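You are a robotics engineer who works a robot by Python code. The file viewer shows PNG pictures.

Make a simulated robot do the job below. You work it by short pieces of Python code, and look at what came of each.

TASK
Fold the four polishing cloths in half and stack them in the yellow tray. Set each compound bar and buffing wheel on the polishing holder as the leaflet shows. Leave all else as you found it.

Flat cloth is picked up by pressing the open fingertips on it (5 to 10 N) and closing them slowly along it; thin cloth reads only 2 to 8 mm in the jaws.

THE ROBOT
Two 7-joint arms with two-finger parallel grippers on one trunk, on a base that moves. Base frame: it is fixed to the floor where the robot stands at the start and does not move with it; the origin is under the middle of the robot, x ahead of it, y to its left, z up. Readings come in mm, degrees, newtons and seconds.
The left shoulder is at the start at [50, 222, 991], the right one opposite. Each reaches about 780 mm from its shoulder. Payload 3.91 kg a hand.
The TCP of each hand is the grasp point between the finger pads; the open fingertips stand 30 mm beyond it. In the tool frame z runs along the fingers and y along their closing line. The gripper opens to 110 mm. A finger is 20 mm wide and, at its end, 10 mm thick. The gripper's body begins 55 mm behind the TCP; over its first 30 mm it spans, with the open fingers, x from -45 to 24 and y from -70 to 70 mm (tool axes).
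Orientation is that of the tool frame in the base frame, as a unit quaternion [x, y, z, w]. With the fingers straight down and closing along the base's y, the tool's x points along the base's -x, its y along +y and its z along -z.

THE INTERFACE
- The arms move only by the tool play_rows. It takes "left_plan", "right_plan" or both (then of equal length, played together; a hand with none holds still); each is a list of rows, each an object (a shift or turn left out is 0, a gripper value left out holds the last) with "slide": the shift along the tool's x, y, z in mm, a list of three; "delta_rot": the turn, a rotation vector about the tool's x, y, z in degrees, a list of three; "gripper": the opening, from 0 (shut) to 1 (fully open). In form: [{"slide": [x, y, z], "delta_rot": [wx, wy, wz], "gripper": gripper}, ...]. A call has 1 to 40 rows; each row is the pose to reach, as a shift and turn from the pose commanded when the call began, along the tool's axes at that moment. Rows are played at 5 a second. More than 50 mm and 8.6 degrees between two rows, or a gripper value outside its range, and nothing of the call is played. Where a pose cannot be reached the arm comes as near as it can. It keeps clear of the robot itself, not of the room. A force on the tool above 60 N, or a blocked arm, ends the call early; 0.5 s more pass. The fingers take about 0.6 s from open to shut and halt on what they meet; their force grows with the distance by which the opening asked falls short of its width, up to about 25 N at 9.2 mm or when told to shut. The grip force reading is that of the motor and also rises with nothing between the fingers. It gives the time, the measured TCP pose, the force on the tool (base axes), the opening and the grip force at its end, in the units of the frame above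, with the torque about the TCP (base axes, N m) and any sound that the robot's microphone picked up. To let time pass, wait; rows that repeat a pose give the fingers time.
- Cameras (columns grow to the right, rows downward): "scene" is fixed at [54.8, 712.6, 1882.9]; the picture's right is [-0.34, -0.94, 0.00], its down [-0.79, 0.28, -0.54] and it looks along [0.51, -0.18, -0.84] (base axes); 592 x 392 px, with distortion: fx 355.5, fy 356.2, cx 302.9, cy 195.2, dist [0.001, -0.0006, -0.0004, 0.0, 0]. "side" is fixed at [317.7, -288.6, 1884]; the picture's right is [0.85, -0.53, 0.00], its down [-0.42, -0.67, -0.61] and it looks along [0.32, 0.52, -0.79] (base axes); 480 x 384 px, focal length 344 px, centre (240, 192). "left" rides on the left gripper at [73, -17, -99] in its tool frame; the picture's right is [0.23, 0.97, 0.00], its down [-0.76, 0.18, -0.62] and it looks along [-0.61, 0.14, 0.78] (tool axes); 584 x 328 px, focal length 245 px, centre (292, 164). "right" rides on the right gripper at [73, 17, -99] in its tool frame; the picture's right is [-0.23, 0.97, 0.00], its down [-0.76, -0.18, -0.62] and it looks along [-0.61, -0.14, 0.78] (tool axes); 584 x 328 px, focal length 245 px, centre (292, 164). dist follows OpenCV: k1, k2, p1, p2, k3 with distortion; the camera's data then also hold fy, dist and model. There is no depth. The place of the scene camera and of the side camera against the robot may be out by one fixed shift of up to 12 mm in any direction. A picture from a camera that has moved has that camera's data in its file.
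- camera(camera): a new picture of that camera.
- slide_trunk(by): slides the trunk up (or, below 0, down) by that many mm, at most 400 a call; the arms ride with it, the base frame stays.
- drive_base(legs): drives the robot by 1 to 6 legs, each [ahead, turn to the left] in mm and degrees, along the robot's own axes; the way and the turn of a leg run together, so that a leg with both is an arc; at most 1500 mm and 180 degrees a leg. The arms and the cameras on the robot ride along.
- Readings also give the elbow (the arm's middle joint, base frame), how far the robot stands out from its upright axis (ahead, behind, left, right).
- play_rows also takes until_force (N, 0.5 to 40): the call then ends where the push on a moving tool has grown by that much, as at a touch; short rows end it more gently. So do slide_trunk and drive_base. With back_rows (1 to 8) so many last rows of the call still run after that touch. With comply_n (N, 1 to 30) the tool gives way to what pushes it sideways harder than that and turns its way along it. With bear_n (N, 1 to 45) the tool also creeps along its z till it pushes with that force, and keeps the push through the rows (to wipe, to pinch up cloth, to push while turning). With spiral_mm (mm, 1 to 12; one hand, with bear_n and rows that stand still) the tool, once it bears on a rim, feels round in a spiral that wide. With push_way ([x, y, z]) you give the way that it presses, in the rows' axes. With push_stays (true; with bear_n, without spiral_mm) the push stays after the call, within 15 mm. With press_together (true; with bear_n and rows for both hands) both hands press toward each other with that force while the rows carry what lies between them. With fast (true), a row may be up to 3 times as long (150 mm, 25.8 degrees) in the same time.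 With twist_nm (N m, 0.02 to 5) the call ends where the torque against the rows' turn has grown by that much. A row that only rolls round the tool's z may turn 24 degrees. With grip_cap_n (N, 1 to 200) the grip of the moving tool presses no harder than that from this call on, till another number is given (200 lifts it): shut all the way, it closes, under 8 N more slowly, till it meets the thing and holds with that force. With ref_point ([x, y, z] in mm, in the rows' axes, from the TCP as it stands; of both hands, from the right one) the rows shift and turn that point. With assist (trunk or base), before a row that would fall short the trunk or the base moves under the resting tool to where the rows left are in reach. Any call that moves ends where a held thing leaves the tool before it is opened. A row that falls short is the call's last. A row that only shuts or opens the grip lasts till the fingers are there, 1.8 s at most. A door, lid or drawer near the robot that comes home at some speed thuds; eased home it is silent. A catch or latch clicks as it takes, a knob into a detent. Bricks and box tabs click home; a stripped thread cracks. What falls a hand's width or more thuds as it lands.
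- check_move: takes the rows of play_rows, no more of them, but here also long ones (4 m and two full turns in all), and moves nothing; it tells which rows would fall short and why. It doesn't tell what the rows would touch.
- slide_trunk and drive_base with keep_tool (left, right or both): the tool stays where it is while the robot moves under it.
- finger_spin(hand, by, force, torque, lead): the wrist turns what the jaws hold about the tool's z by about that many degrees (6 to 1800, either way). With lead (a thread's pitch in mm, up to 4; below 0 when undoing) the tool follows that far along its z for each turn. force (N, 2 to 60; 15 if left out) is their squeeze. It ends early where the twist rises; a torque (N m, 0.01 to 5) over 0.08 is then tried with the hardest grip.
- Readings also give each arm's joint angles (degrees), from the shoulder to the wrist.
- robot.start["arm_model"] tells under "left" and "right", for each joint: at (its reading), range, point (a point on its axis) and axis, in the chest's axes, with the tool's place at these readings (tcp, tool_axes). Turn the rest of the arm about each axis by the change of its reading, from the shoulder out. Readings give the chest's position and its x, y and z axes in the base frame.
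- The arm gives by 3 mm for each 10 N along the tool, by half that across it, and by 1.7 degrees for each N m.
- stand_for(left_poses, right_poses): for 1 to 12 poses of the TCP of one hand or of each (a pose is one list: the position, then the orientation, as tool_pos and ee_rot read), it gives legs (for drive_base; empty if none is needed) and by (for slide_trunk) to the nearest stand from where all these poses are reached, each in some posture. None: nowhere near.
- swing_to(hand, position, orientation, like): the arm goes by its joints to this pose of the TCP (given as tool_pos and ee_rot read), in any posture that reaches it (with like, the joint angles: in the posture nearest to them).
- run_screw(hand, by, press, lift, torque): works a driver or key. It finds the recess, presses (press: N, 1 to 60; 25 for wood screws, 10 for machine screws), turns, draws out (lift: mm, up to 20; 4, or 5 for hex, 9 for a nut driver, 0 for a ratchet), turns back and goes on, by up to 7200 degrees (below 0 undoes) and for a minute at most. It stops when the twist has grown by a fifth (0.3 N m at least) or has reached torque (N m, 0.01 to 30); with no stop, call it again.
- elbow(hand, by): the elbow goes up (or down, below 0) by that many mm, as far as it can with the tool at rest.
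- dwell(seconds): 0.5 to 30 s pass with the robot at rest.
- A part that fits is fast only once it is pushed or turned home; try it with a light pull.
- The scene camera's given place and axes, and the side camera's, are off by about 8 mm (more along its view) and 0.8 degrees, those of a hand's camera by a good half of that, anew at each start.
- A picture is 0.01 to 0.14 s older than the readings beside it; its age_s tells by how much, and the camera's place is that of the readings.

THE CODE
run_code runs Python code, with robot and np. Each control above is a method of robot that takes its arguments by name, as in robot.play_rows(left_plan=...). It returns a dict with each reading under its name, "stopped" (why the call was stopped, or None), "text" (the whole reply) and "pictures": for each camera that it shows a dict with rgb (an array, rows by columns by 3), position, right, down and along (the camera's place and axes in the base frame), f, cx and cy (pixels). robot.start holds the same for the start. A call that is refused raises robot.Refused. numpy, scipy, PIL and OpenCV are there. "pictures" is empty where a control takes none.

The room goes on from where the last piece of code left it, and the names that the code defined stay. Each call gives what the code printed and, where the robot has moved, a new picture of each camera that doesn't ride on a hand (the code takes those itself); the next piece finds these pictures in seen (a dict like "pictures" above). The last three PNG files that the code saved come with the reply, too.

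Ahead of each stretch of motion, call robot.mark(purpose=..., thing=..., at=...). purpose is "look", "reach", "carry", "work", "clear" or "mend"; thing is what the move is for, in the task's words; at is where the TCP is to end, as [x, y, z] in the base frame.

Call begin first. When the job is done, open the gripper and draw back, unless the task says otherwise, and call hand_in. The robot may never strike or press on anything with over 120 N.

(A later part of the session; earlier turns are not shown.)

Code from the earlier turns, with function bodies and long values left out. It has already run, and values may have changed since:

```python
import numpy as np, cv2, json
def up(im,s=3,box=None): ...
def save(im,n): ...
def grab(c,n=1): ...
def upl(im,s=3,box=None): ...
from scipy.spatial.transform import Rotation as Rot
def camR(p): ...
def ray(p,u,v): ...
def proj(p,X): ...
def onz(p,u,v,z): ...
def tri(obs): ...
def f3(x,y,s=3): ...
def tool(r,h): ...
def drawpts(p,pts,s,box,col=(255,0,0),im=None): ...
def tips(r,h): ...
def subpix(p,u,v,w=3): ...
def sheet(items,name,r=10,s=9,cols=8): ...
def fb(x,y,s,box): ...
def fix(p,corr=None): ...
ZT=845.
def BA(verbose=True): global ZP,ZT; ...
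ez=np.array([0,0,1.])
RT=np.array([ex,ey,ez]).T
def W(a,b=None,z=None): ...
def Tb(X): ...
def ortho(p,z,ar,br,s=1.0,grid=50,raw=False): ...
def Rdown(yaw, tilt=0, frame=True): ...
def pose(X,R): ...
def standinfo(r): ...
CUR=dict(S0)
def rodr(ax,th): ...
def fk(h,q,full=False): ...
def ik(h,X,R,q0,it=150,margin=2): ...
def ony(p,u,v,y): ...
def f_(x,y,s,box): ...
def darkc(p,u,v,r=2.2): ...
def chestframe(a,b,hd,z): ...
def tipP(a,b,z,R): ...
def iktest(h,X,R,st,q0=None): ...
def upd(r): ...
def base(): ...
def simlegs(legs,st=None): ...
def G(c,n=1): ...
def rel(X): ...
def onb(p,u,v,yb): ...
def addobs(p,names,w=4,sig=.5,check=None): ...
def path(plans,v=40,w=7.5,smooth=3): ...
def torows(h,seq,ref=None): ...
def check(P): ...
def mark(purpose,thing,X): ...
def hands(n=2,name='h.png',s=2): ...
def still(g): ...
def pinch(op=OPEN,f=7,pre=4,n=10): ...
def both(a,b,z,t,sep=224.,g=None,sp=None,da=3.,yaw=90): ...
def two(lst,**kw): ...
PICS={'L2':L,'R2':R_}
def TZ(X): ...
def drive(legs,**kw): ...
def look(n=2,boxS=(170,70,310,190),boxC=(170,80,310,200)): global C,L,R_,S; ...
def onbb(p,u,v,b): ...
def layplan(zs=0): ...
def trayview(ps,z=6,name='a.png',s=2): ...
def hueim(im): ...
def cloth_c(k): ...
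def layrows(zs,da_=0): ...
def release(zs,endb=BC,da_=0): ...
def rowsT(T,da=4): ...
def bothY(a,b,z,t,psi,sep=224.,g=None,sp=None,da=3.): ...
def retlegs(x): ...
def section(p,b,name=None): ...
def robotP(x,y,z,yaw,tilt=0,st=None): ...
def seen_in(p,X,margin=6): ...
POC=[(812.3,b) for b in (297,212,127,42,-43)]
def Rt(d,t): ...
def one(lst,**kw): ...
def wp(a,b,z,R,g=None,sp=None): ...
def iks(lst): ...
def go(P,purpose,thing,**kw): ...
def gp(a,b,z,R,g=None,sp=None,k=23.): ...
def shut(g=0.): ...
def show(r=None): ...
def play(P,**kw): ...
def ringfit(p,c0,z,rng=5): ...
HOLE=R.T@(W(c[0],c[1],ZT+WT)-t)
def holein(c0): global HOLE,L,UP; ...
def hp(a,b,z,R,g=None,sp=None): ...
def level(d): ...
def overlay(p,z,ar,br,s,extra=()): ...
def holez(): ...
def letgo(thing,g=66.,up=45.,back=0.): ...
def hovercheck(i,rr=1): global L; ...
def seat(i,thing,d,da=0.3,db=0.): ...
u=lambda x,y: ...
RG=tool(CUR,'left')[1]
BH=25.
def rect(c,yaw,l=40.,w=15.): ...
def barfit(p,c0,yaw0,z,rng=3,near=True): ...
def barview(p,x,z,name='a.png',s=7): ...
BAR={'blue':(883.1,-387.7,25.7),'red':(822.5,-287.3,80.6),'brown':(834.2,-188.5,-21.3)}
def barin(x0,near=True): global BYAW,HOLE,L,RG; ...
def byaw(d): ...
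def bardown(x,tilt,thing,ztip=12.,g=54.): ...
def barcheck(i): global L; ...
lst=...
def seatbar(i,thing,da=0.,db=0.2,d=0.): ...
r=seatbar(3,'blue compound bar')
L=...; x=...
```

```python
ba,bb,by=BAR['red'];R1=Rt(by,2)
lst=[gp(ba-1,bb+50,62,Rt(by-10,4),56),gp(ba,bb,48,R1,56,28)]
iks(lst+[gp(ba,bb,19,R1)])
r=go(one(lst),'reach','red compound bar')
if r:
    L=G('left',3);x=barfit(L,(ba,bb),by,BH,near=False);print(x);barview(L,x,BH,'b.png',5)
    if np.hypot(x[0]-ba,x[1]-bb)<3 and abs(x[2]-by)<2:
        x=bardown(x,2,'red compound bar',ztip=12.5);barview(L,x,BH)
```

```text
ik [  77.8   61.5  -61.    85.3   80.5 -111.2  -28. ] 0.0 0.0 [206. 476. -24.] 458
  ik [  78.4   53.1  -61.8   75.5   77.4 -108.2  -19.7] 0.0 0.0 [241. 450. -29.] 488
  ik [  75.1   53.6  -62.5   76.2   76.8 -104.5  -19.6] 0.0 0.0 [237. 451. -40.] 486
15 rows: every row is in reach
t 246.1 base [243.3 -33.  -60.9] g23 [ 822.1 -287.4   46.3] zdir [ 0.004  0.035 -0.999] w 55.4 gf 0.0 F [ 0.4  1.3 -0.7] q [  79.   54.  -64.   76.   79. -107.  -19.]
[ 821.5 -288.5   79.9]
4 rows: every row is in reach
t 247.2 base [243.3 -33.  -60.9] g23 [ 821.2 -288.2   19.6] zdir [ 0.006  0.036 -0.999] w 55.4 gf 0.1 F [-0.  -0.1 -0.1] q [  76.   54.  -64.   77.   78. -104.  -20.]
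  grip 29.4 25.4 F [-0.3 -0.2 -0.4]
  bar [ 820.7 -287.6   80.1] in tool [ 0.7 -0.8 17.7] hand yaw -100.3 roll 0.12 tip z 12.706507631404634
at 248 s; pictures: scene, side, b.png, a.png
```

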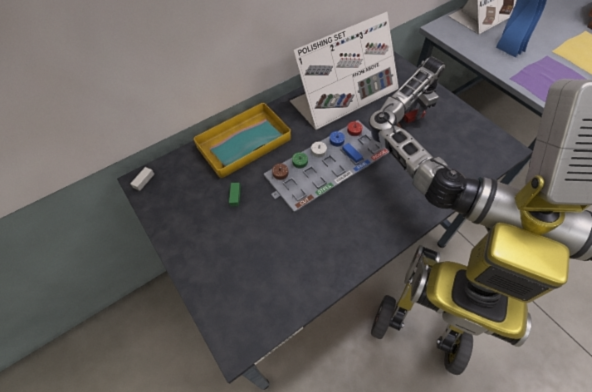

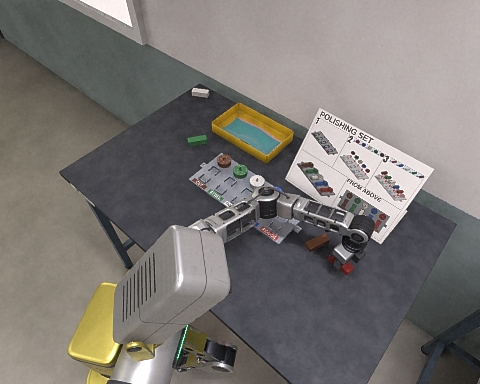

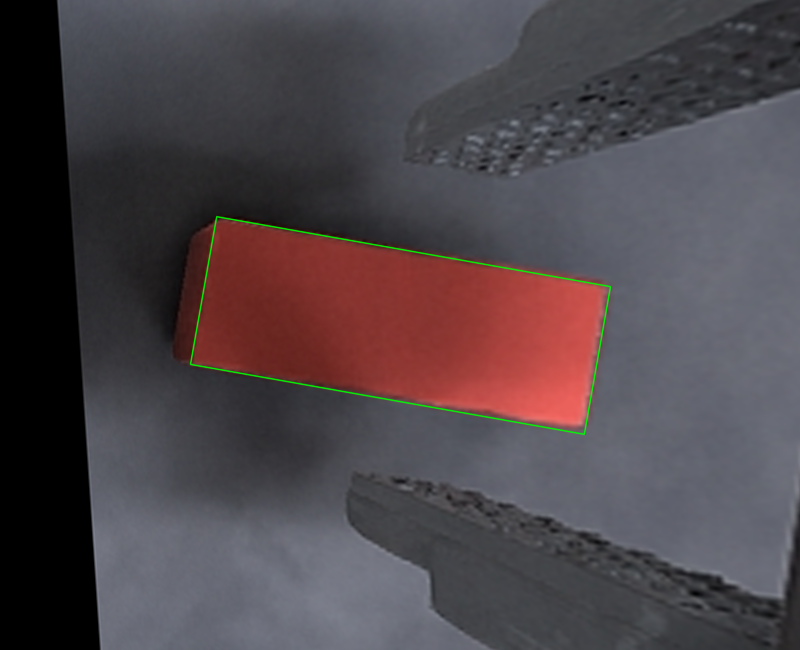

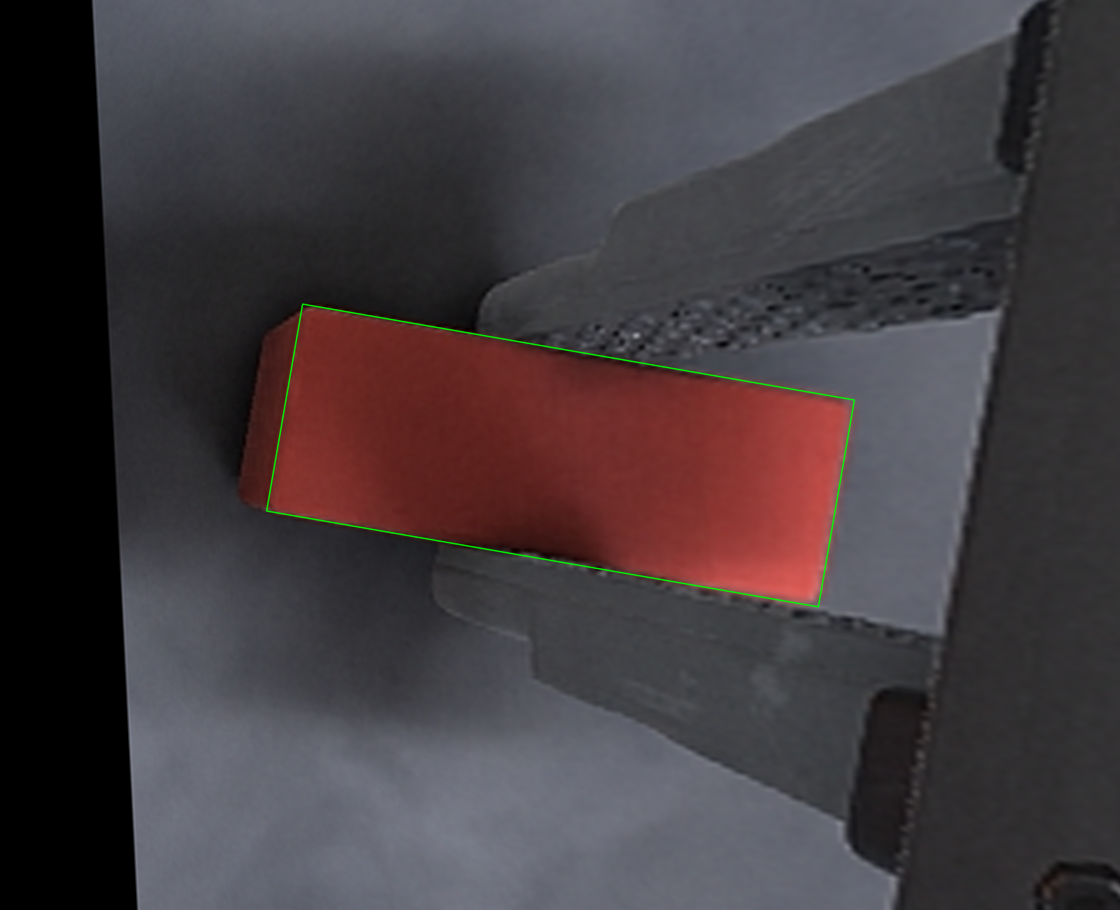

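```python
lst=[hp(x[0],x[1]+2,60,RG,None,26),hp(818,-220,72,byaw(55)),hp(812.3,-58,68,byaw(3)),hp(*POC[4],56,byaw(0),None,26),hp(*POC[4],52,byaw(0),None,10)]
iks(lst+[hp(*POC[4],36,byaw(0))])
r=go(one(lst),'carry','red compound bar')
if r: barcheck(4)
```

```text
ik [  80.1   53.4  -63.3   75.8   78.5 -108.4  -20.1] 0.0 0.0 [240. 451. -24.] 487
  ik [  78.2   66.5  -61.7   90.3   83.6 -108.9  -43.1] 0.1 0.0 [184. 488. -18.] 441
  ik [  72.2  101.6  -62.8  112.3   95.   -97.  -104.7] 0.0 0.0 [ 12. 517.  22.] 359
  ik [  71.4  105.2  -65.4  113.7   95.1  -93.3 -109.8] 0.0 0.0 [ -5. 514.  27.] 354
  ik [  71.2  105.3  -66.   113.8   94.9  -92.5 -109.8] 0.0 0.0 [ -5. 514.  27.] 353
  ik [  70.2  105.5  -68.4  114.2   93.8  -89.3 -109.8] 0.0 0.0 [ -5. 514.  28.] 352
16 rows: every row is in reach
t 251.7 base [243.3 -33.  -60.9] g23 [811.4 -43.7  46.9] zdir [ 0.034 -0.001 -0.999] w 29.4 gf 25.2 F [-0.1 -1.3 -2. ] q [  73.  106.  -67.  114.   95.  -93. -110.]
  bar by arm [812.  -42.9  52.2] yaw 0.09 up [ 0.002 -0.001  1.   ]
at 252 s; pictures: scene, side, a.png
```

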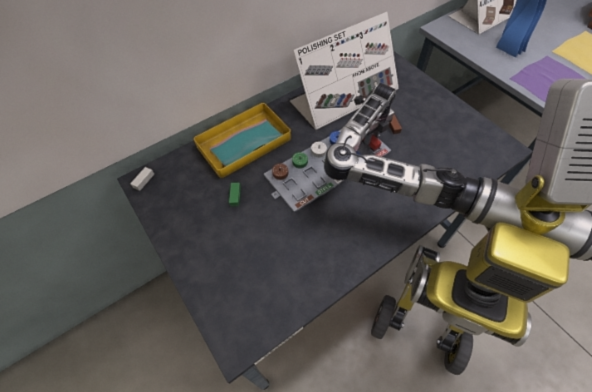

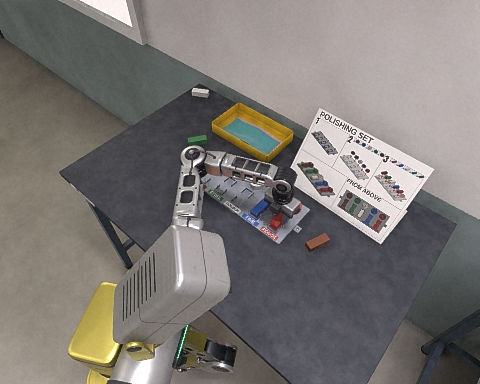

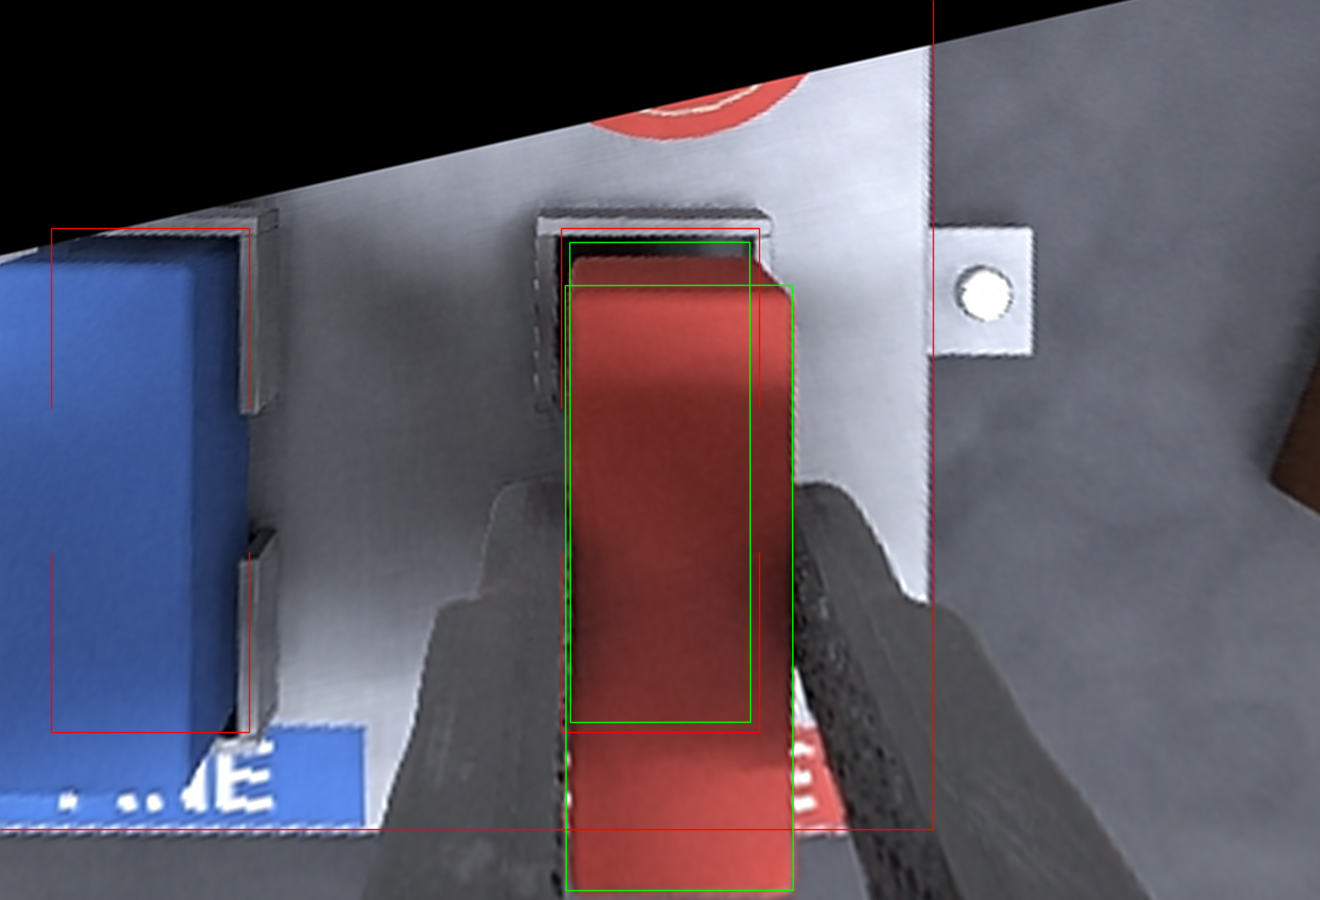

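```python
r=seatbar(4,'red compound bar',da=-0.4,db=0.7)
if holez()[2]<39:
    letgo('red compound bar',g=44,up=36)
    L=G('left',3);x=barfit(L,POC[4],0,36.5);print(x);barview(L,x,36.5,'b.png',5)
    ba,bb,by=BAR['brown'];R1=Rt(by,12)
    lst=[gp(ba-3,bb+35,58,Rt(by+4,10),56),gp(ba,bb,48,R1,56,28)]
    r=go(one(lst),'reach','brown compound bar')
    if r:
        L=G('left',3);x=barfit(L,(ba,bb),by,BH);print(x);barview(L,x,BH,'a.png',5)
```

```text
STOPPED: stopped in row 7 (left hand): the force on the tool changed by as much as was asked; the commanded pose now lies on the row's line, as far along as the tool got
t 254.0 base [243.3 -33.  -60.9] g23 [811.8 -43.7  31.5] zdir [ 0.036  0.001 -0.999] w 29.4 gf 25.3 F [0.3 0.2 0.1] q [  71.  106.  -69.  115.   94.  -90. -110.]
  bar top [812.3 -42.9  36.8]
t 255.7 base [243.3 -33.  -60.9] g23 [811.8 -43.6  67.3] zdir [ 0.036 -0.002 -0.999] w 49.5 gf 0.0 F [ 0.6  0.2 -0.9] q [  73.  105.  -64.  113.   96.  -97. -110.]
[815.7 -43.1   0.1]
8 rows: every row is in reach
t 257.8 base [243.3 -33.  -60.9] g23 [ 834.7 -188.5   48. ] zdir [ 0.197 -0.075 -0.978] w 55.4 gf 0.1 F [ 0.3 -1.4 -1.9] q [  71.   79.  -60.  105.   78.  -96. -117.]
[ 834.1 -188.4  -22.1]
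at 258 s; pictures: scene, side, b.png, a.png
```

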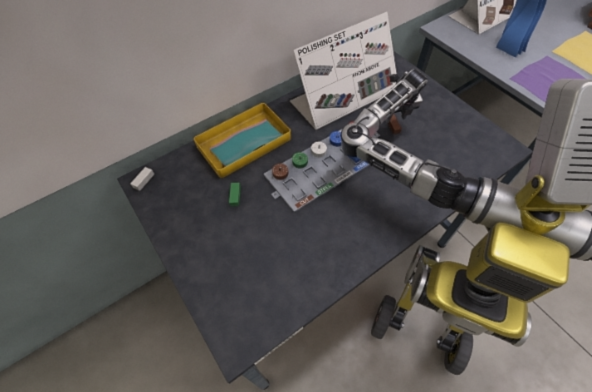

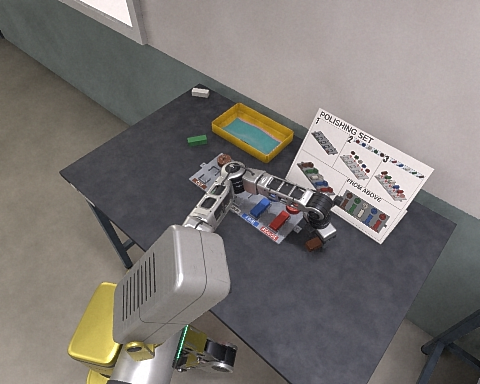

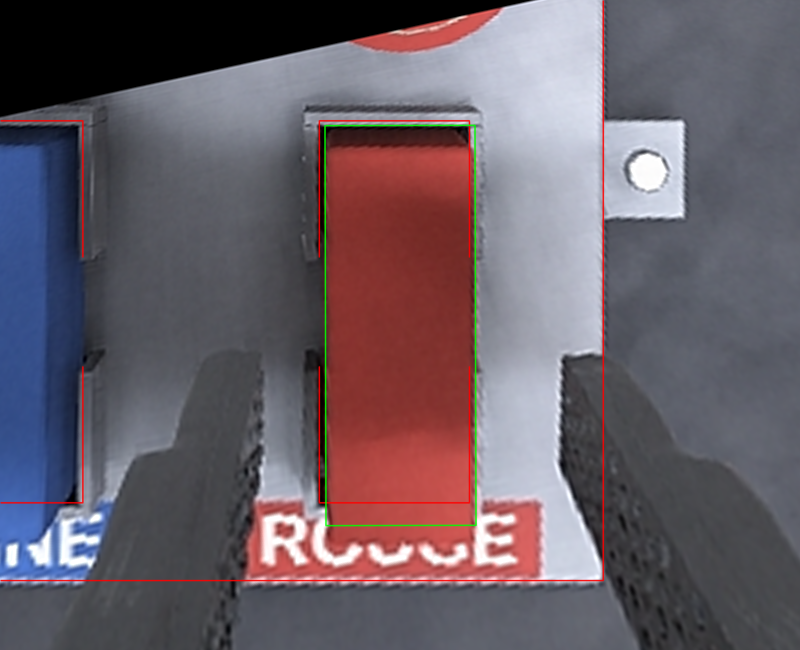

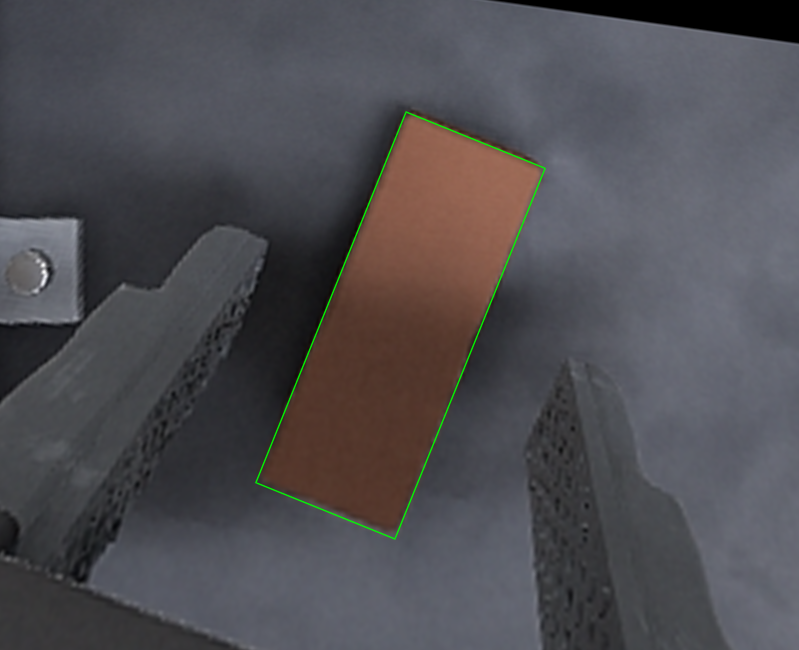

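```python
XB=x
S=G('side',8);C=G('scene',8)
ims=[ortho(p,ZT+BH,(1090,1260),(620,800),3,grid=20) for p in (S,C,PICS['L17'])]
ims2=[ortho(p,ZT+BH,(840,1010),(390,570),3,grid=20) for p in (S,C,PICS['L17'])]
save(np.vstack([np.hstack(ims),np.hstack(ims2)]),'a.png')
print(list(PICS));print(TZ(np.array(PICS['L17']['position'])))
```

```text
['L2', 'R2', 'L3', 'R3', 'L4', 'R4', 'L5', 'R5', 'L6', 'R6', 'L7', 'R7', 'L8', 'R8', 'L9', 'R9', 'L10', 'R10', 'L11', 'R11', 'L12', 'R12', 'L13', 'L14', 'L15', 'L16', 'L17', 'L30', 'L31', 'L32', 'L33', 'L34']
[1150.   608.4  156.5]
at 258 s; pictures: a.png
```

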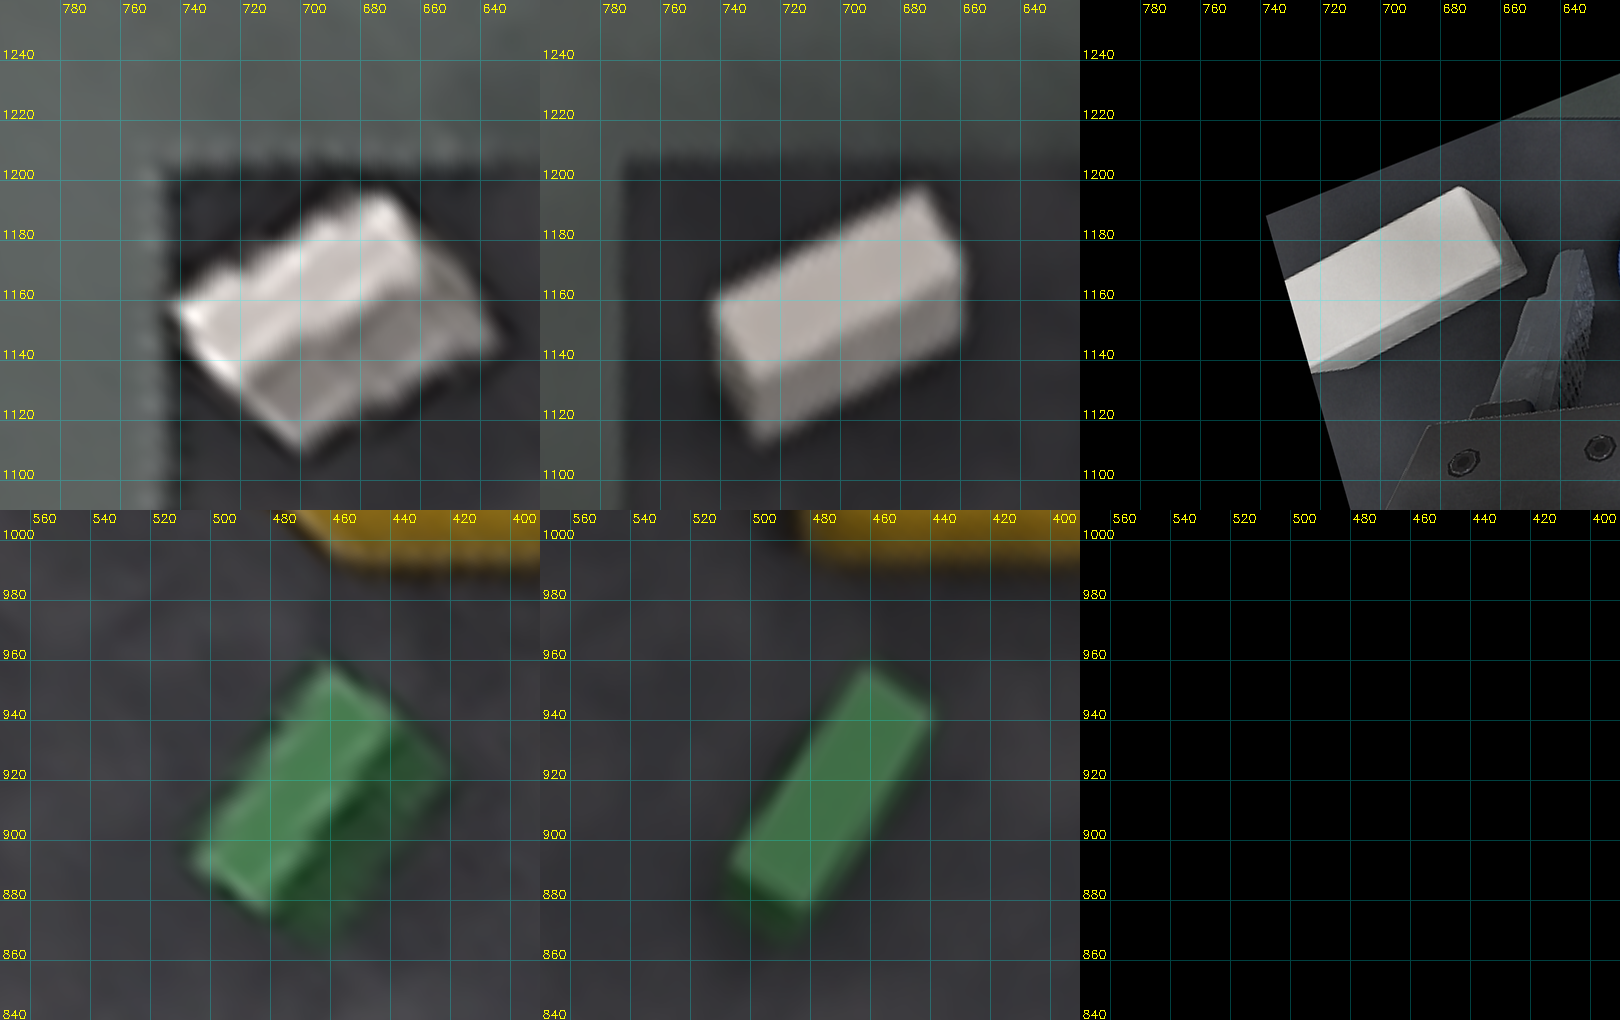

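```python
BAR['white']=(1166.2,701.3,-61.5);BAR['green']=(917.8,472.3,-34.8)
qC=fix(C)
for px in [(382,316),(457,351)]:
    X=Tb(onz(qC,*px,100));a0,b0,h=base();h=np.radians(h);d=X[:2]-[a0,b0];print('wheel robot frame',np.round([d@[np.cos(h),np.sin(h)],d@[-np.sin(h),np.cos(h)]]))
wa,wb,_=BAR['white'];ga,gb,gy=BAR['green']
q0=[71,100,-64,95,70,-85,-120]
for st in [(268,500,-93,1062),(268,550,-93,1062),(250,480,-80,1062),(268,500,-93,1020)]:
    print('stance',st)
    for n,e in [('poc0',gp(*POC[0],30,Rt(0,12))),('green',gp(ga,gb,19,Rt(gy,10))),('green',gp(ga,gb,19,Rt(gy,30))),('green r',gp(ga,gb,19,Rt(gy+180,0))),('poc1',gp(*POC[1],30,Rt(0,10))),('poc1 r',gp(*POC[1],30,Rt(180,0)))]+[('white%d'%t,gp(wa,wb,20,Rt(28.5,t))) for t in(38,44,50)]+[('poc2 -90 %d'%t,gp(*POC[2],32,Rt(-90,t))) for t in(38,44,50)]+[('poc2 90 %d'%t,gp(*POC[2],32,Rt(90,t))) for t in(44,)]:
        print('  ',n,*iktest('left',e[0],e[1],st,q0))
```

```text
wheel robot frame [-55. 183.]
wheel robot frame [ -60. -182.]
stance (268, 500, -93, 1062)
   poc0 [ 73.1 127.6 -77.1 122.8  86.2 -83.8 -89.8] 0.0 0.0 [-108.  470.   53.] 315
   green [ 108.8  145.   -82.9   98.7   74.5 -102.5 -170. ] 11.1 3.4 [-171.  409.  -73.] 412
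   green [ 128.6  145.   -78.8  105.5   58.1 -109.4 -170. ] 44.4 12.6 [-134.  409. -142.] 386
   green r [ 85.4 143.2 -87.4  93.   93.6 -89.7   8. ] 0.0 0.0 [-176.  416.   19.] 432
   poc1 [ 71.1 110.  -71.7 110.3  86.2 -89.  -85.5] 0.0 0.0 [-27. 508.  33.] 367
   poc1 r [ -11.6  144.3  -49.4  102.7  -18.6   43.5 -130.5] 0.0 0.0 [110. 408. 226.] 397
   white38 [  91.   119.2 -109.8   14.    95.6  -47.9 -159. ] 10.3 0.8 [-79. 491.  -9.] 586
   white44 [  94.6  122.8 -102.2   21.4   76.9  -44.2 -150.8] 0.0 0.0 [-94. 483. -16.] 583
   white50 [  91.9  129.2 -106.5   36.    67.2  -38.8 -133.5] 0.1 0.0 [-123.  465.  -11.] 569
   poc2 -90 38 [  47.5  120.2  -69.6  114.7   91.4  -27.9 -170. ] 11.5 5.9 [-44. 489.  95.] 350
   poc2 -90 44 [  39.3  123.6  -70.5  116.2   92.2  -12.4 -170. ] 10.9 5.4 [-39. 481. 120.] 344
   poc2 -90 50 [   9.7  131.   -65.6  112.2   69.3   21.3 -138.3] 0.0 0.0 [ 28. 459. 181.] 360
   poc2 90 44 [ 109.2   53.5 -145.    44.3  113.9 -113.   -18.7] 3.4 1.9 [231. 455.  46.] 557
stance (268, 550, -93, 1062)
   poc0 [ 71.7 117.2 -73.9 116.8  85.2 -86.8 -85.7] 0.0 0.0 [-61. 496.  43.] 341
   green [  77.6  143.9  -88.2  101.8   95.9  -72.9 -163.7] 0.0 0.0 [-173.  414.   50.] 400
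   green [  25.6  145.  -100.5  115.9  125.6   -1.2 -170. ] 21.1 3.6 [-54. 409. 208.] 345
   green r [ 84.2 136.8 -86.7  93.3  94.2 -89.1  14.8] 0.0 0.0 [-152.  441.   22.] 431
   poc1 [ 70.1  99.7 -68.2 101.9  83.7 -92.4 -84.5] 0.0 0.0 [ 23. 519.  18.] 400
   poc1 r [ -20.8  144.   -41.4   94.3  -14.1   46.8 -129.2] 0.0 0.0 [147. 408. 213.] 428
   white38 [  92.   117.5 -101.2   19.8   80.4  -51.7 -149.5] 0.1 0.0 [-70. 495.  -8.] 584
   white44 [  88.8  125.  -104.4   36.8   72.1  -46.5 -133.4] 0.1 0.0 [-105.  477.   -2.] 568
   white50 [  87.3  128.4 -107.6   45.7   62.2  -42.3 -119.6] 0.0 0.0 [-120.  467.    2.] 555
   poc2 -90 38 [  49.7  110.6  -65.3  106.9   90.   -35.3 -170. ] 7.6 4.9 [-11. 507.  63.] 381
   poc2 -90 44 [  46.4  113.5  -67.7  108.7   90.   -23.3 -170. ] 6.6 4.3 [-18. 503.  76.] 374
   poc2 -90 50 [  42.1  115.6  -69.7  109.8   90.   -10.8 -170. ] 5.5 3.6 [-20. 499.  88.] 369
   poc2 90 44 [  99.8   43.3 -145.    25.5  118.3 -113.   -26.9] 10.9 5.3 [274. 418.  22.] 580
stance (250, 480, -80, 1062)
   poc0 [ 70.8 107.7 -70.3 117.3  83.7 -88.7 -89.2] 0.0 0.0 [-17. 511.  30.] 339
   green [  75.2  132.5  -85.    99.    96.9  -72.8 -168. ] 0.1 0.0 [-130.  455.   49.] 411
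   green [  78.6  144.9  -92.   112.5   87.5  -49.4 -164.3] 0.0 0.0 [-177.  410.   45.] 359
   green r [ 80.2 125.2 -84.3  90.5  95.6 -87.7  10.7] 0.0 0.0 [-103.  477.   28.] 441
   poc1 [ 70.2  89.6 -65.1 103.4  81.  -95.5 -87.2] 0.0 0.0 [ 72. 520.   1.] 395
   poc1 r [ -24.   144.9  -28.    95.5  -21.8   47.6 -126.2] 0.0 0.0 [163. 401. 210.] 423
   white38 [  94.8   99.8 -125.1    7.8  107.4  -47.4 -159.3] 7.6 1.5 [ 16. 518. -14.] 587
   white44 [  92.6  106.3 -110.2   21.8   83.   -43.6 -145.8] 0.2 0.0 [-15. 513. -10.] 583
   white50 [  86.   112.  -110.4   36.    72.4  -37.9 -127.8] 0.0 0.0 [-44. 505.  -0.] 569
   poc2 -90 38 [  25.1  103.8  -38.9  108.9   87.9  -35.7 -170. ] 13.7 5.8 [ 39. 514.  60.] 373
   poc2 -90 44 [  14.7  111.   -38.5  110.5   91.5  -18.  -170. ] 12.8 5.3 [ 41. 504.  96.] 367
   poc2 -90 50 [  11.5  114.   -42.   111.4   91.7   -4.8 -170. ] 11.6 4.6 [ 43. 500. 110.] 363
   poc2 90 44 [  99.8   32.8 -145.    28.3  119.2 -113.   -27.4] 7.3 3.6 [305. 374.  28.] 578
stance (268, 500, -93, 1020)
   poc0 [ 75.9 127.3 -69.7 121.4  89.9 -92.9 -91.6] 0.2 0.0 [-109.  470.   47.] 321
   green [ 105.8  145.   -75.8   99.8   78.1 -105.8 -170. ] 5.0 1.8 [-175.  409.  -58.] 408
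   green [ 128.6  145.   -71.8  109.2   60.4 -113.  -170. ] 31.2 9.2 [-136.  408. -140.] 372
   green r [ 85.8 142.6 -79.5  91.9  93.6 -97.8   8. ] 0.0 0.0 [-174.  419.   20.] 436
   poc1 [ 73.9 109.1 -65.4 109.   87.9 -97.7 -86.8] 0.0 0.0 [-25. 509.  30.] 373
   poc1 r [  -2.4  144.4  -47.8  101.2  -26.9   52.5 -124. ] 0.0 0.0 [ 73. 407. 233.] 402
   white38 [  89.8  119.4  -82.4   14.    70.7  -54.8 -160.4] 11.3 0.7 [-79. 491.   3.] 586
   white44 [  87.9  123.9  -93.1   23.6   75.4  -48.8 -151.3] 0.1 0.0 [-99. 480.   4.] 581
   white50 [  87.3  130.5  -97.7   38.    66.9  -43.7 -136.5] 0.0 0.0 [-128.  461.    6.] 567
   poc2 -90 38 [  72.2  118.   -74.6  115.2   88.   -48.4 -170. ] 14.1 6.9 [-65. 494.  43.] 347
   poc2 -90 44 [  55.2  123.7  -70.2  117.4   91.7  -28.7 -170. ] 13.7 6.7 [-69. 480.  91.] 338
   poc2 -90 50 [  50.2  126.6  -73.1  118.9   91.   -14.6 -170. ] 11.8 6.4 [-71. 473. 108.] 332
   poc2 90 44 [ 117.9   56.4 -145.    50.7  110.1 -113.   -15.9] 14.6 6.8 [212. 464.  67.] 546
at 258 s; pictures: none, as the robot has not moved
```

```python
x=bardown(XB,12,'brown compound bar',ztip=12.);barview(L,x,BH,'a.png',5)
qS=fix(S);print('leg foot',Tb(onz(qS,129.2,267.2,0)))
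for legs in ([[-40,-35],[-515,8]],[[-30,-35],[-525,9]],[[-30,-34],[-525,8]]):
    st=simlegs(legs);print(legs,np.round(st,1))
st=(*simlegs([[-30,-34],[-525,8]]),1062)
for n,e in [('poc0',gp(*POC[0],30,Rt(0,12))),('green0',gp(ga,gb,19,Rt(gy,0))),('green8',gp(ga,gb,19,Rt(gy,8))),('green8h',gp(ga,gb,55,Rt(gy,8))),('poc1',gp(*POC[1],30,Rt(0,5)))]+[('white%d'%t,gp(wa,wb,22,Rt(28.5,t))) for t in(42,45,48)]+[('whiteh%d'%t,gp(wa,wb,60,Rt(28.5,t))) for t in(45,48)]:
    print('  ',n,*iktest('left',e[0],e[1],st,q0))
e=gp(*POC[2],34,Rt(-90,46));print(*iktest('left',e[0],e[1],st,[70,105,-68,107,-90,35,0]))
```

```text
4 rows: every row is in reach
t 259.1 base [243.3 -33.  -60.9] g23 [ 833.6 -188.2   18.6] zdir [ 0.193 -0.075 -0.978] w 55.4 gf 0.1 F [-0.5 -1.  -0.3] q [  67.   80.  -62.  105.   77.  -91. -118.]
  grip 29.4 25.1 F [-0.2 -1.2 -0.1]
  bar [ 834.2 -188.5  -22. ] in tool [ 2.   0.  16.8] hand yaw -202.2 roll -0.2 tip z 11.647528126948714
leg foot [475.2 716.5   0. ]
[[-40, -35], [-515, 8]] [252.4 519.9 -87.9]
[[-30, -35], [-525, 9]] [250.2 520.3 -86.9]
[[-30, -34], [-525, 8]] [245.3 520.4 -86.9]
   poc0 [ 71.  112.  -72.2 114.1  84.5 -87.3 -89.5] 0.0 0.0 [-37. 505.  37.] 352
   green0 [  73.9  129.5  -84.9   88.2  100.5  -83.  -169.4] 0.0 0.0 [-117.  464.   50.] 448
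   green8 [  75.9  135.1  -86.3   95.3   97.7  -75.  -167.5] 0.0 0.0 [-140.  447.   49.] 424
   green8h [  76.3  135.4  -79.8   94.5   98.   -82.  -167.8] 0.0 0.0 [-142.  445.   50.] 427
   poc1 [ 70.3  94.1 -66.3  95.6  86.8 -93.8 -91.6] 0.0 0.0 [ 50. 520.   9.] 423
   white42 [  99.9  105.7 -110.     7.7   83.8  -45.9 -155.5] 3.1 0.6 [-10. 514. -17.] 587
   white45 [  94.9  110.9 -108.3   19.5   78.2  -43.9 -144.9] 0.2 0.0 [-38. 507. -14.] 584
   white48 [  91.3  114.8 -109.1   28.8   73.4  -41.3 -134.9] 0.1 0.0 [-58. 500.  -9.] 577
   whiteh45 [  86.3  112.1  -95.4   21.8   75.3  -48.2 -145.8] 0.1 0.0 [-44. 505.   4.] 583
   whiteh48 [  85.2  116.2  -97.8   30.7   71.   -45.9 -137.1] 0.0 0.0 [-63. 498.   7.] 575
[ 66.7 106.5 -79.  102.2 -76.3  32.1 -13.3] 0.0 0.0 [ -9. 513.  30.] 399
at 260 s; pictures: scene, side, a.png
```

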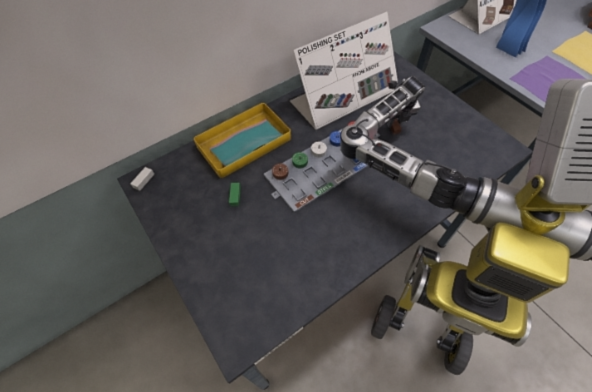

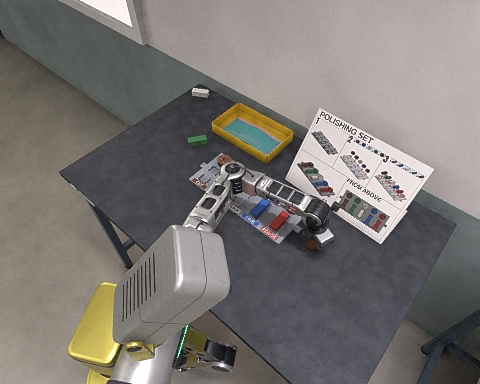

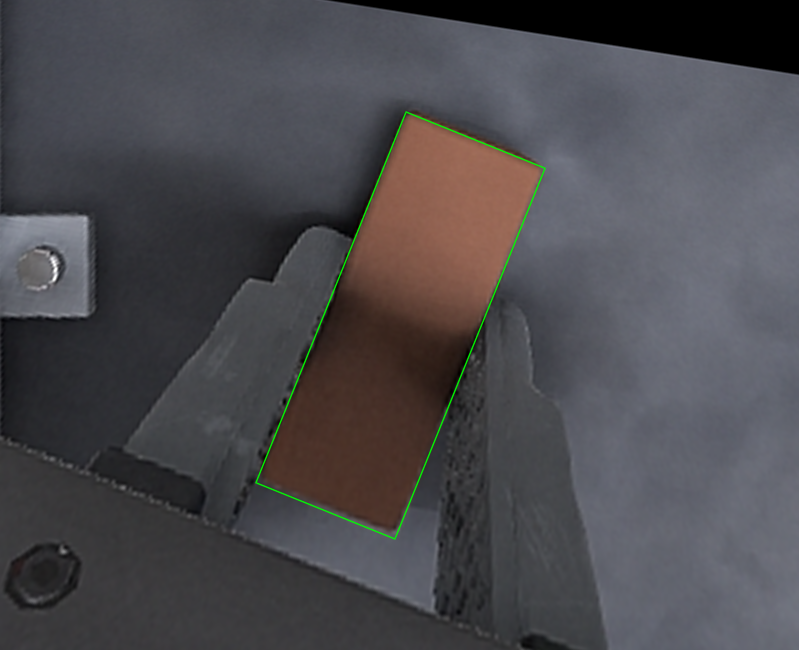

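```python
legs=[[-30,-36],[-525,8]];print(np.round(simlegs(legs),1))
r=go(one([hp(x[0],x[1]+3,56,RG,None,26),hp(x[0],x[1]+40,88,byaw(-10),None,36)],smooth=2),'carry','brown compound bar')
if r and not r['stopped']:
    mark('carry','brown compound bar',hp(735,150,88,byaw(-38))[0])
    r=drive(legs);print(holez())
    if not r['stopped']:
        lst=[hp(810,285,70,byaw(-3)),hp(*POC[0],56,byaw(0),None,24),hp(*POC[0],52,byaw(0),None,10)]
        iks(lst+[hp(*POC[0],36,byaw(0))])
        r=go(one(lst),'carry','brown compound bar')
        if r: barcheck(0)
```

```text
[264.1 519.9 -88.9]
5 rows: every row is in reach
t 261.0 base [243.3 -33.  -60.9] g23 [ 833.7 -147.8   81.3] zdir [ 0.204 -0.035 -0.978] w 29.4 gf 24.4 F [ 0.7 -0.7 -1.8] q [  72.   85.  -56.  108.   82. -102. -108.]
STOPPED: stopped in leg 2: the robot was blocked (the scanner: something stands in the base's way); the commanded pose is now the measured one
t 270.1 base [263.5 488.2 -89.6] g23 [730.8 109.5  81.2] zdir [ 0.164 -0.129 -0.978] w 29.4 gf 25.2 F [ 1.4 -1.7 -1.2] q [  72.   85.  -56.  108.   82. -102. -109.]
  took 9.1 ['stops so far: 3', "stopped in leg 2: the robot was blocked (the scanner: something stands in the base's way); the commanded pose is now the measured one"]
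[731.3 109.1  87.7]
at 270 s; pictures: scene, side
```

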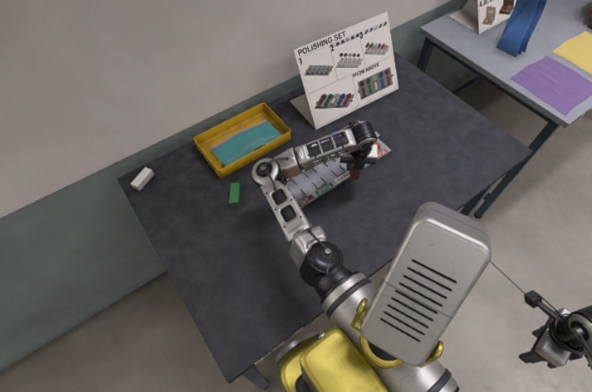

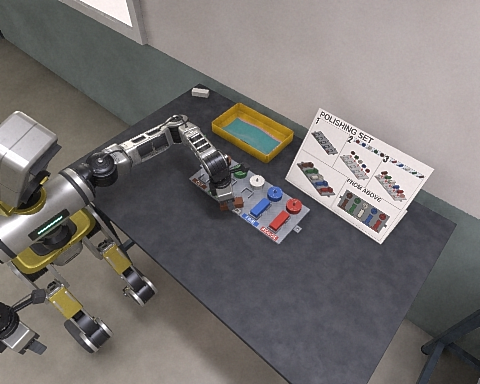

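```python
st=(*base(),CUR['chest position'][2])
for n,e in [('green0',gp(ga,gb,19,Rt(gy,0))),('green8',gp(ga,gb,19,Rt(gy,8))),('green r',gp(ga,gb,19,Rt(gy+180,0))),('green r h',gp(ga,gb,55,Rt(gy+180,0))),('poc1',gp(*POC[1],30,Rt(0,0)))]+[('white%d'%t,gp(wa,wb,22,Rt(28.5,t))) for t in(45,48,51)]+[('whiteh%d'%t,gp(wa,wb,60,Rt(28.5,t))) for t in(48,51)]:
    print('  ',n,*iktest('left',e[0],e[1],st,q0))
lst=[hp(808,283,72,byaw(-3)),hp(*POC[0],56,byaw(0),None,24),hp(*POC[0],52,byaw(0),None,10)]
iks(lst+[hp(*POC[0],36,byaw(0))])
r=go(one(lst),'carry','brown compound bar')
if r: barcheck(0)
```

```text
green0 [  89.5  139.4  -86.7   93.6   90.   -92.9 -170. ] 2.4 1.1 [-163.  431.    3.] 430
   green8 [  88.4  145.   -87.3   99.5   89.9  -83.7 -170. ] 1.3 0.7 [-182.  409.    7.] 409
   green r [ 84.5 139.5 -87.2  92.7  94.1 -89.    8. ] 0.0 0.0 [-162.  431.   21.] 433
   green r h [ 85.  139.1 -80.5  91.8  94.  -96.1   8. ] 0.0 0.0 [-161.  432.   22.] 436
   poc1 [ 71.4 105.6 -70.7 102.2  95.1 -90.2 -93. ] 0.0 0.0 [ -7. 514.  26.] 399
   white45 [  93.9  120.4 -103.9   24.1   76.5  -43.2 -147.8] 0.0 0.0 [-83. 489. -14.] 581
   white48 [  92.2  123.8 -105.9   31.8   71.8  -40.4 -139. ] 0.0 0.0 [-99. 480. -11.] 574
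   white51 [  91.   126.  -107.9   37.3   66.6  -37.8 -130.8] 0.1 0.0 [-110.  474.   -9.] 568
   whiteh48 [  87.3  124.9  -97.1   33.6   70.7  -44.8 -141. ] 0.0 0.0 [-104.  478.    5.] 572
   whiteh51 [  86.9  127.3  -99.2   39.1   66.   -42.3 -133.9] 0.1 0.0 [-115.  471.    6.] 565
  ik [ 70.  122.1 -66.7 121.1  90.1 -89.6 -92.4] 0.0 0.0 [-81. 484.  56.] 323
  ik [ 70.1 124.6 -70.7 122.1  88.8 -86.3 -90.7] 0.0 0.0 [-92. 478.  58.] 319
  ik [ 70.  124.5 -71.5 122.2  88.3 -85.6 -90.5] 0.0 0.0 [-92. 478.  58.] 318
  ik [ 69.7 124.3 -74.6 122.6  86.5 -82.7 -89.7] 0.0 0.0 [-90. 479.  58.] 316
10 rows: every row is in reach
t 272.3 base [263.5 488.2 -89.6] g23 [811.6 297.3  45.5] zdir [ 0.21   0.004 -0.978] w 29.4 gf 25.0 F [-1.   0.4 -1.2] q [ 71. 124. -72. 123.  88. -87. -90.]
  bar by arm [812.2 297.3  52. ] yaw -0.09 up [-0.001 -0.002  1.   ]
at 272 s; pictures: scene, side, a.png
```

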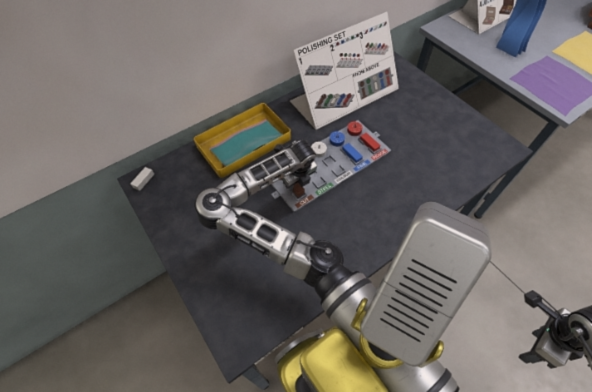

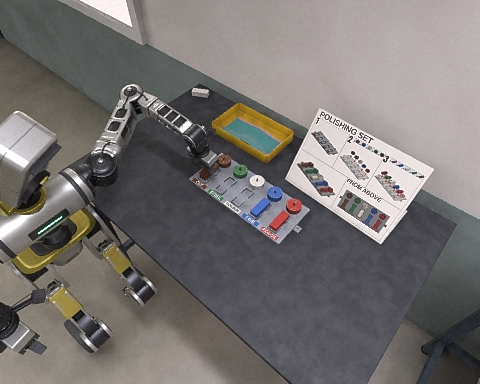

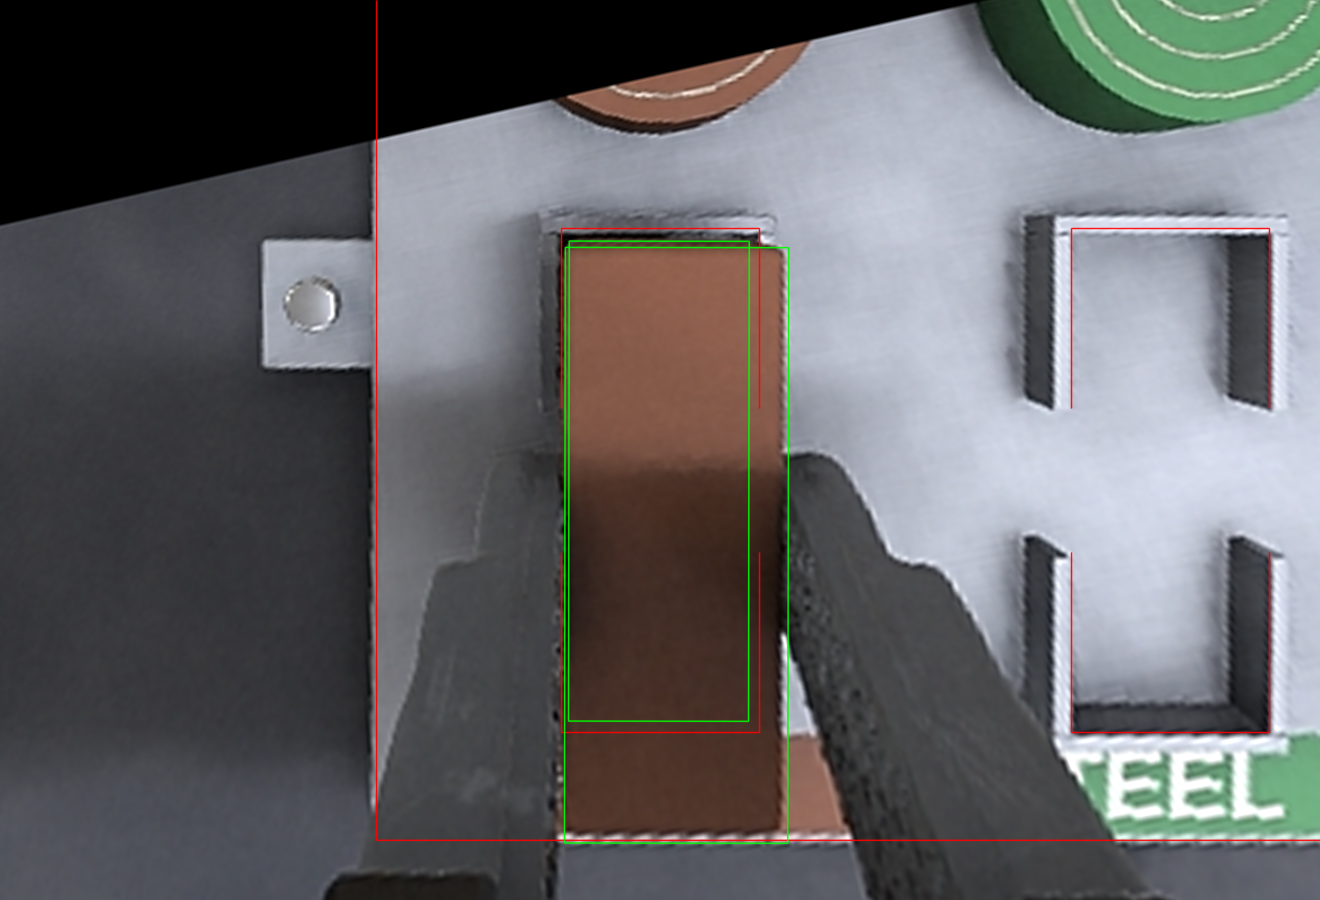

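```python
r=seatbar(0,'brown compound bar',da=-0.4,db=0.1)
if holez()[2]<39:
    letgo('brown compound bar',g=44,up=42)
    L=G('left',3);barview(L,(*POC[0],0),36.5,'b.png',5)
    R1=Rt(-29,5)
    lst=[gp(850,400,70,Rt(-15,8),58),gp(ga-6,gb-8,58,R1,60),gp(ga,gb,48,R1,60,24)]
    iks(lst+[gp(ga,gb,19,R1)]);check(one(lst+[gp(ga,gb,19,R1)]))
    r=go(one(lst),'reach','green compound bar')
    if r:
        L=G('left',3);x=barfit(L,(ga,gb),gy,BH);print(x);barview(L,x,BH,'a.png',5)
```

```text
STOPPED: stopped in row 7 (left hand): the force on the tool changed by as much as was asked; the commanded pose now lies on the row's line, as far along as the tool got
t 274.3 base [263.5 488.2 -89.6] g23 [811.9 296.8  30.6] zdir [ 0.21   0.004 -0.978] w 29.4 gf 24.8 F [-0.1  0.4 -0.4] q [ 70. 123. -74. 123.  86. -84. -89.]
  bar top [812.5 296.7  37.1]
t 275.7 base [263.5 488.2 -89.6] g23 [811.3 296.8  72.8] zdir [ 0.21   0.003 -0.978] w 48.8 gf 0.0 F [-1.2 -0.4 -1.1] q [ 70. 124. -66. 122.  91. -91. -91.]
  ik [  77.7  142.6  -75.4  116.2   95.8  -86.8 -130.2] 0.0 0.0 [-168.  419.   53.] 343
  ik [  80.5  143.1  -80.6   97.9   96.6  -87.7 -163.8] 0.0 0.0 [-173.  417.   41.] 415
  ik [  81.4  143.2  -82.6   96.4   95.8  -86.5 -165.6] 0.0 0.0 [-174.  416.   37.] 420
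  ik [  83.5  143.   -87.7   97.    93.7  -82.9 -165.3] 0.0 0.0 [-174.  417.   26.] 418
10 rows: every row is in reach
9 rows: every row is in reach
t 277.9 base [263.5 488.2 -89.6] g23 [917.7 472.7  47.7] zdir [ 0.077 -0.044 -0.996] w 59.7 gf 0.0 F [-1.1  0.   0.8] q [  81.  143.  -82.   98.   96.  -86. -165.]
[918.  473.3 -34.3]
at 278 s; pictures: scene, side, b.png, a.png
```

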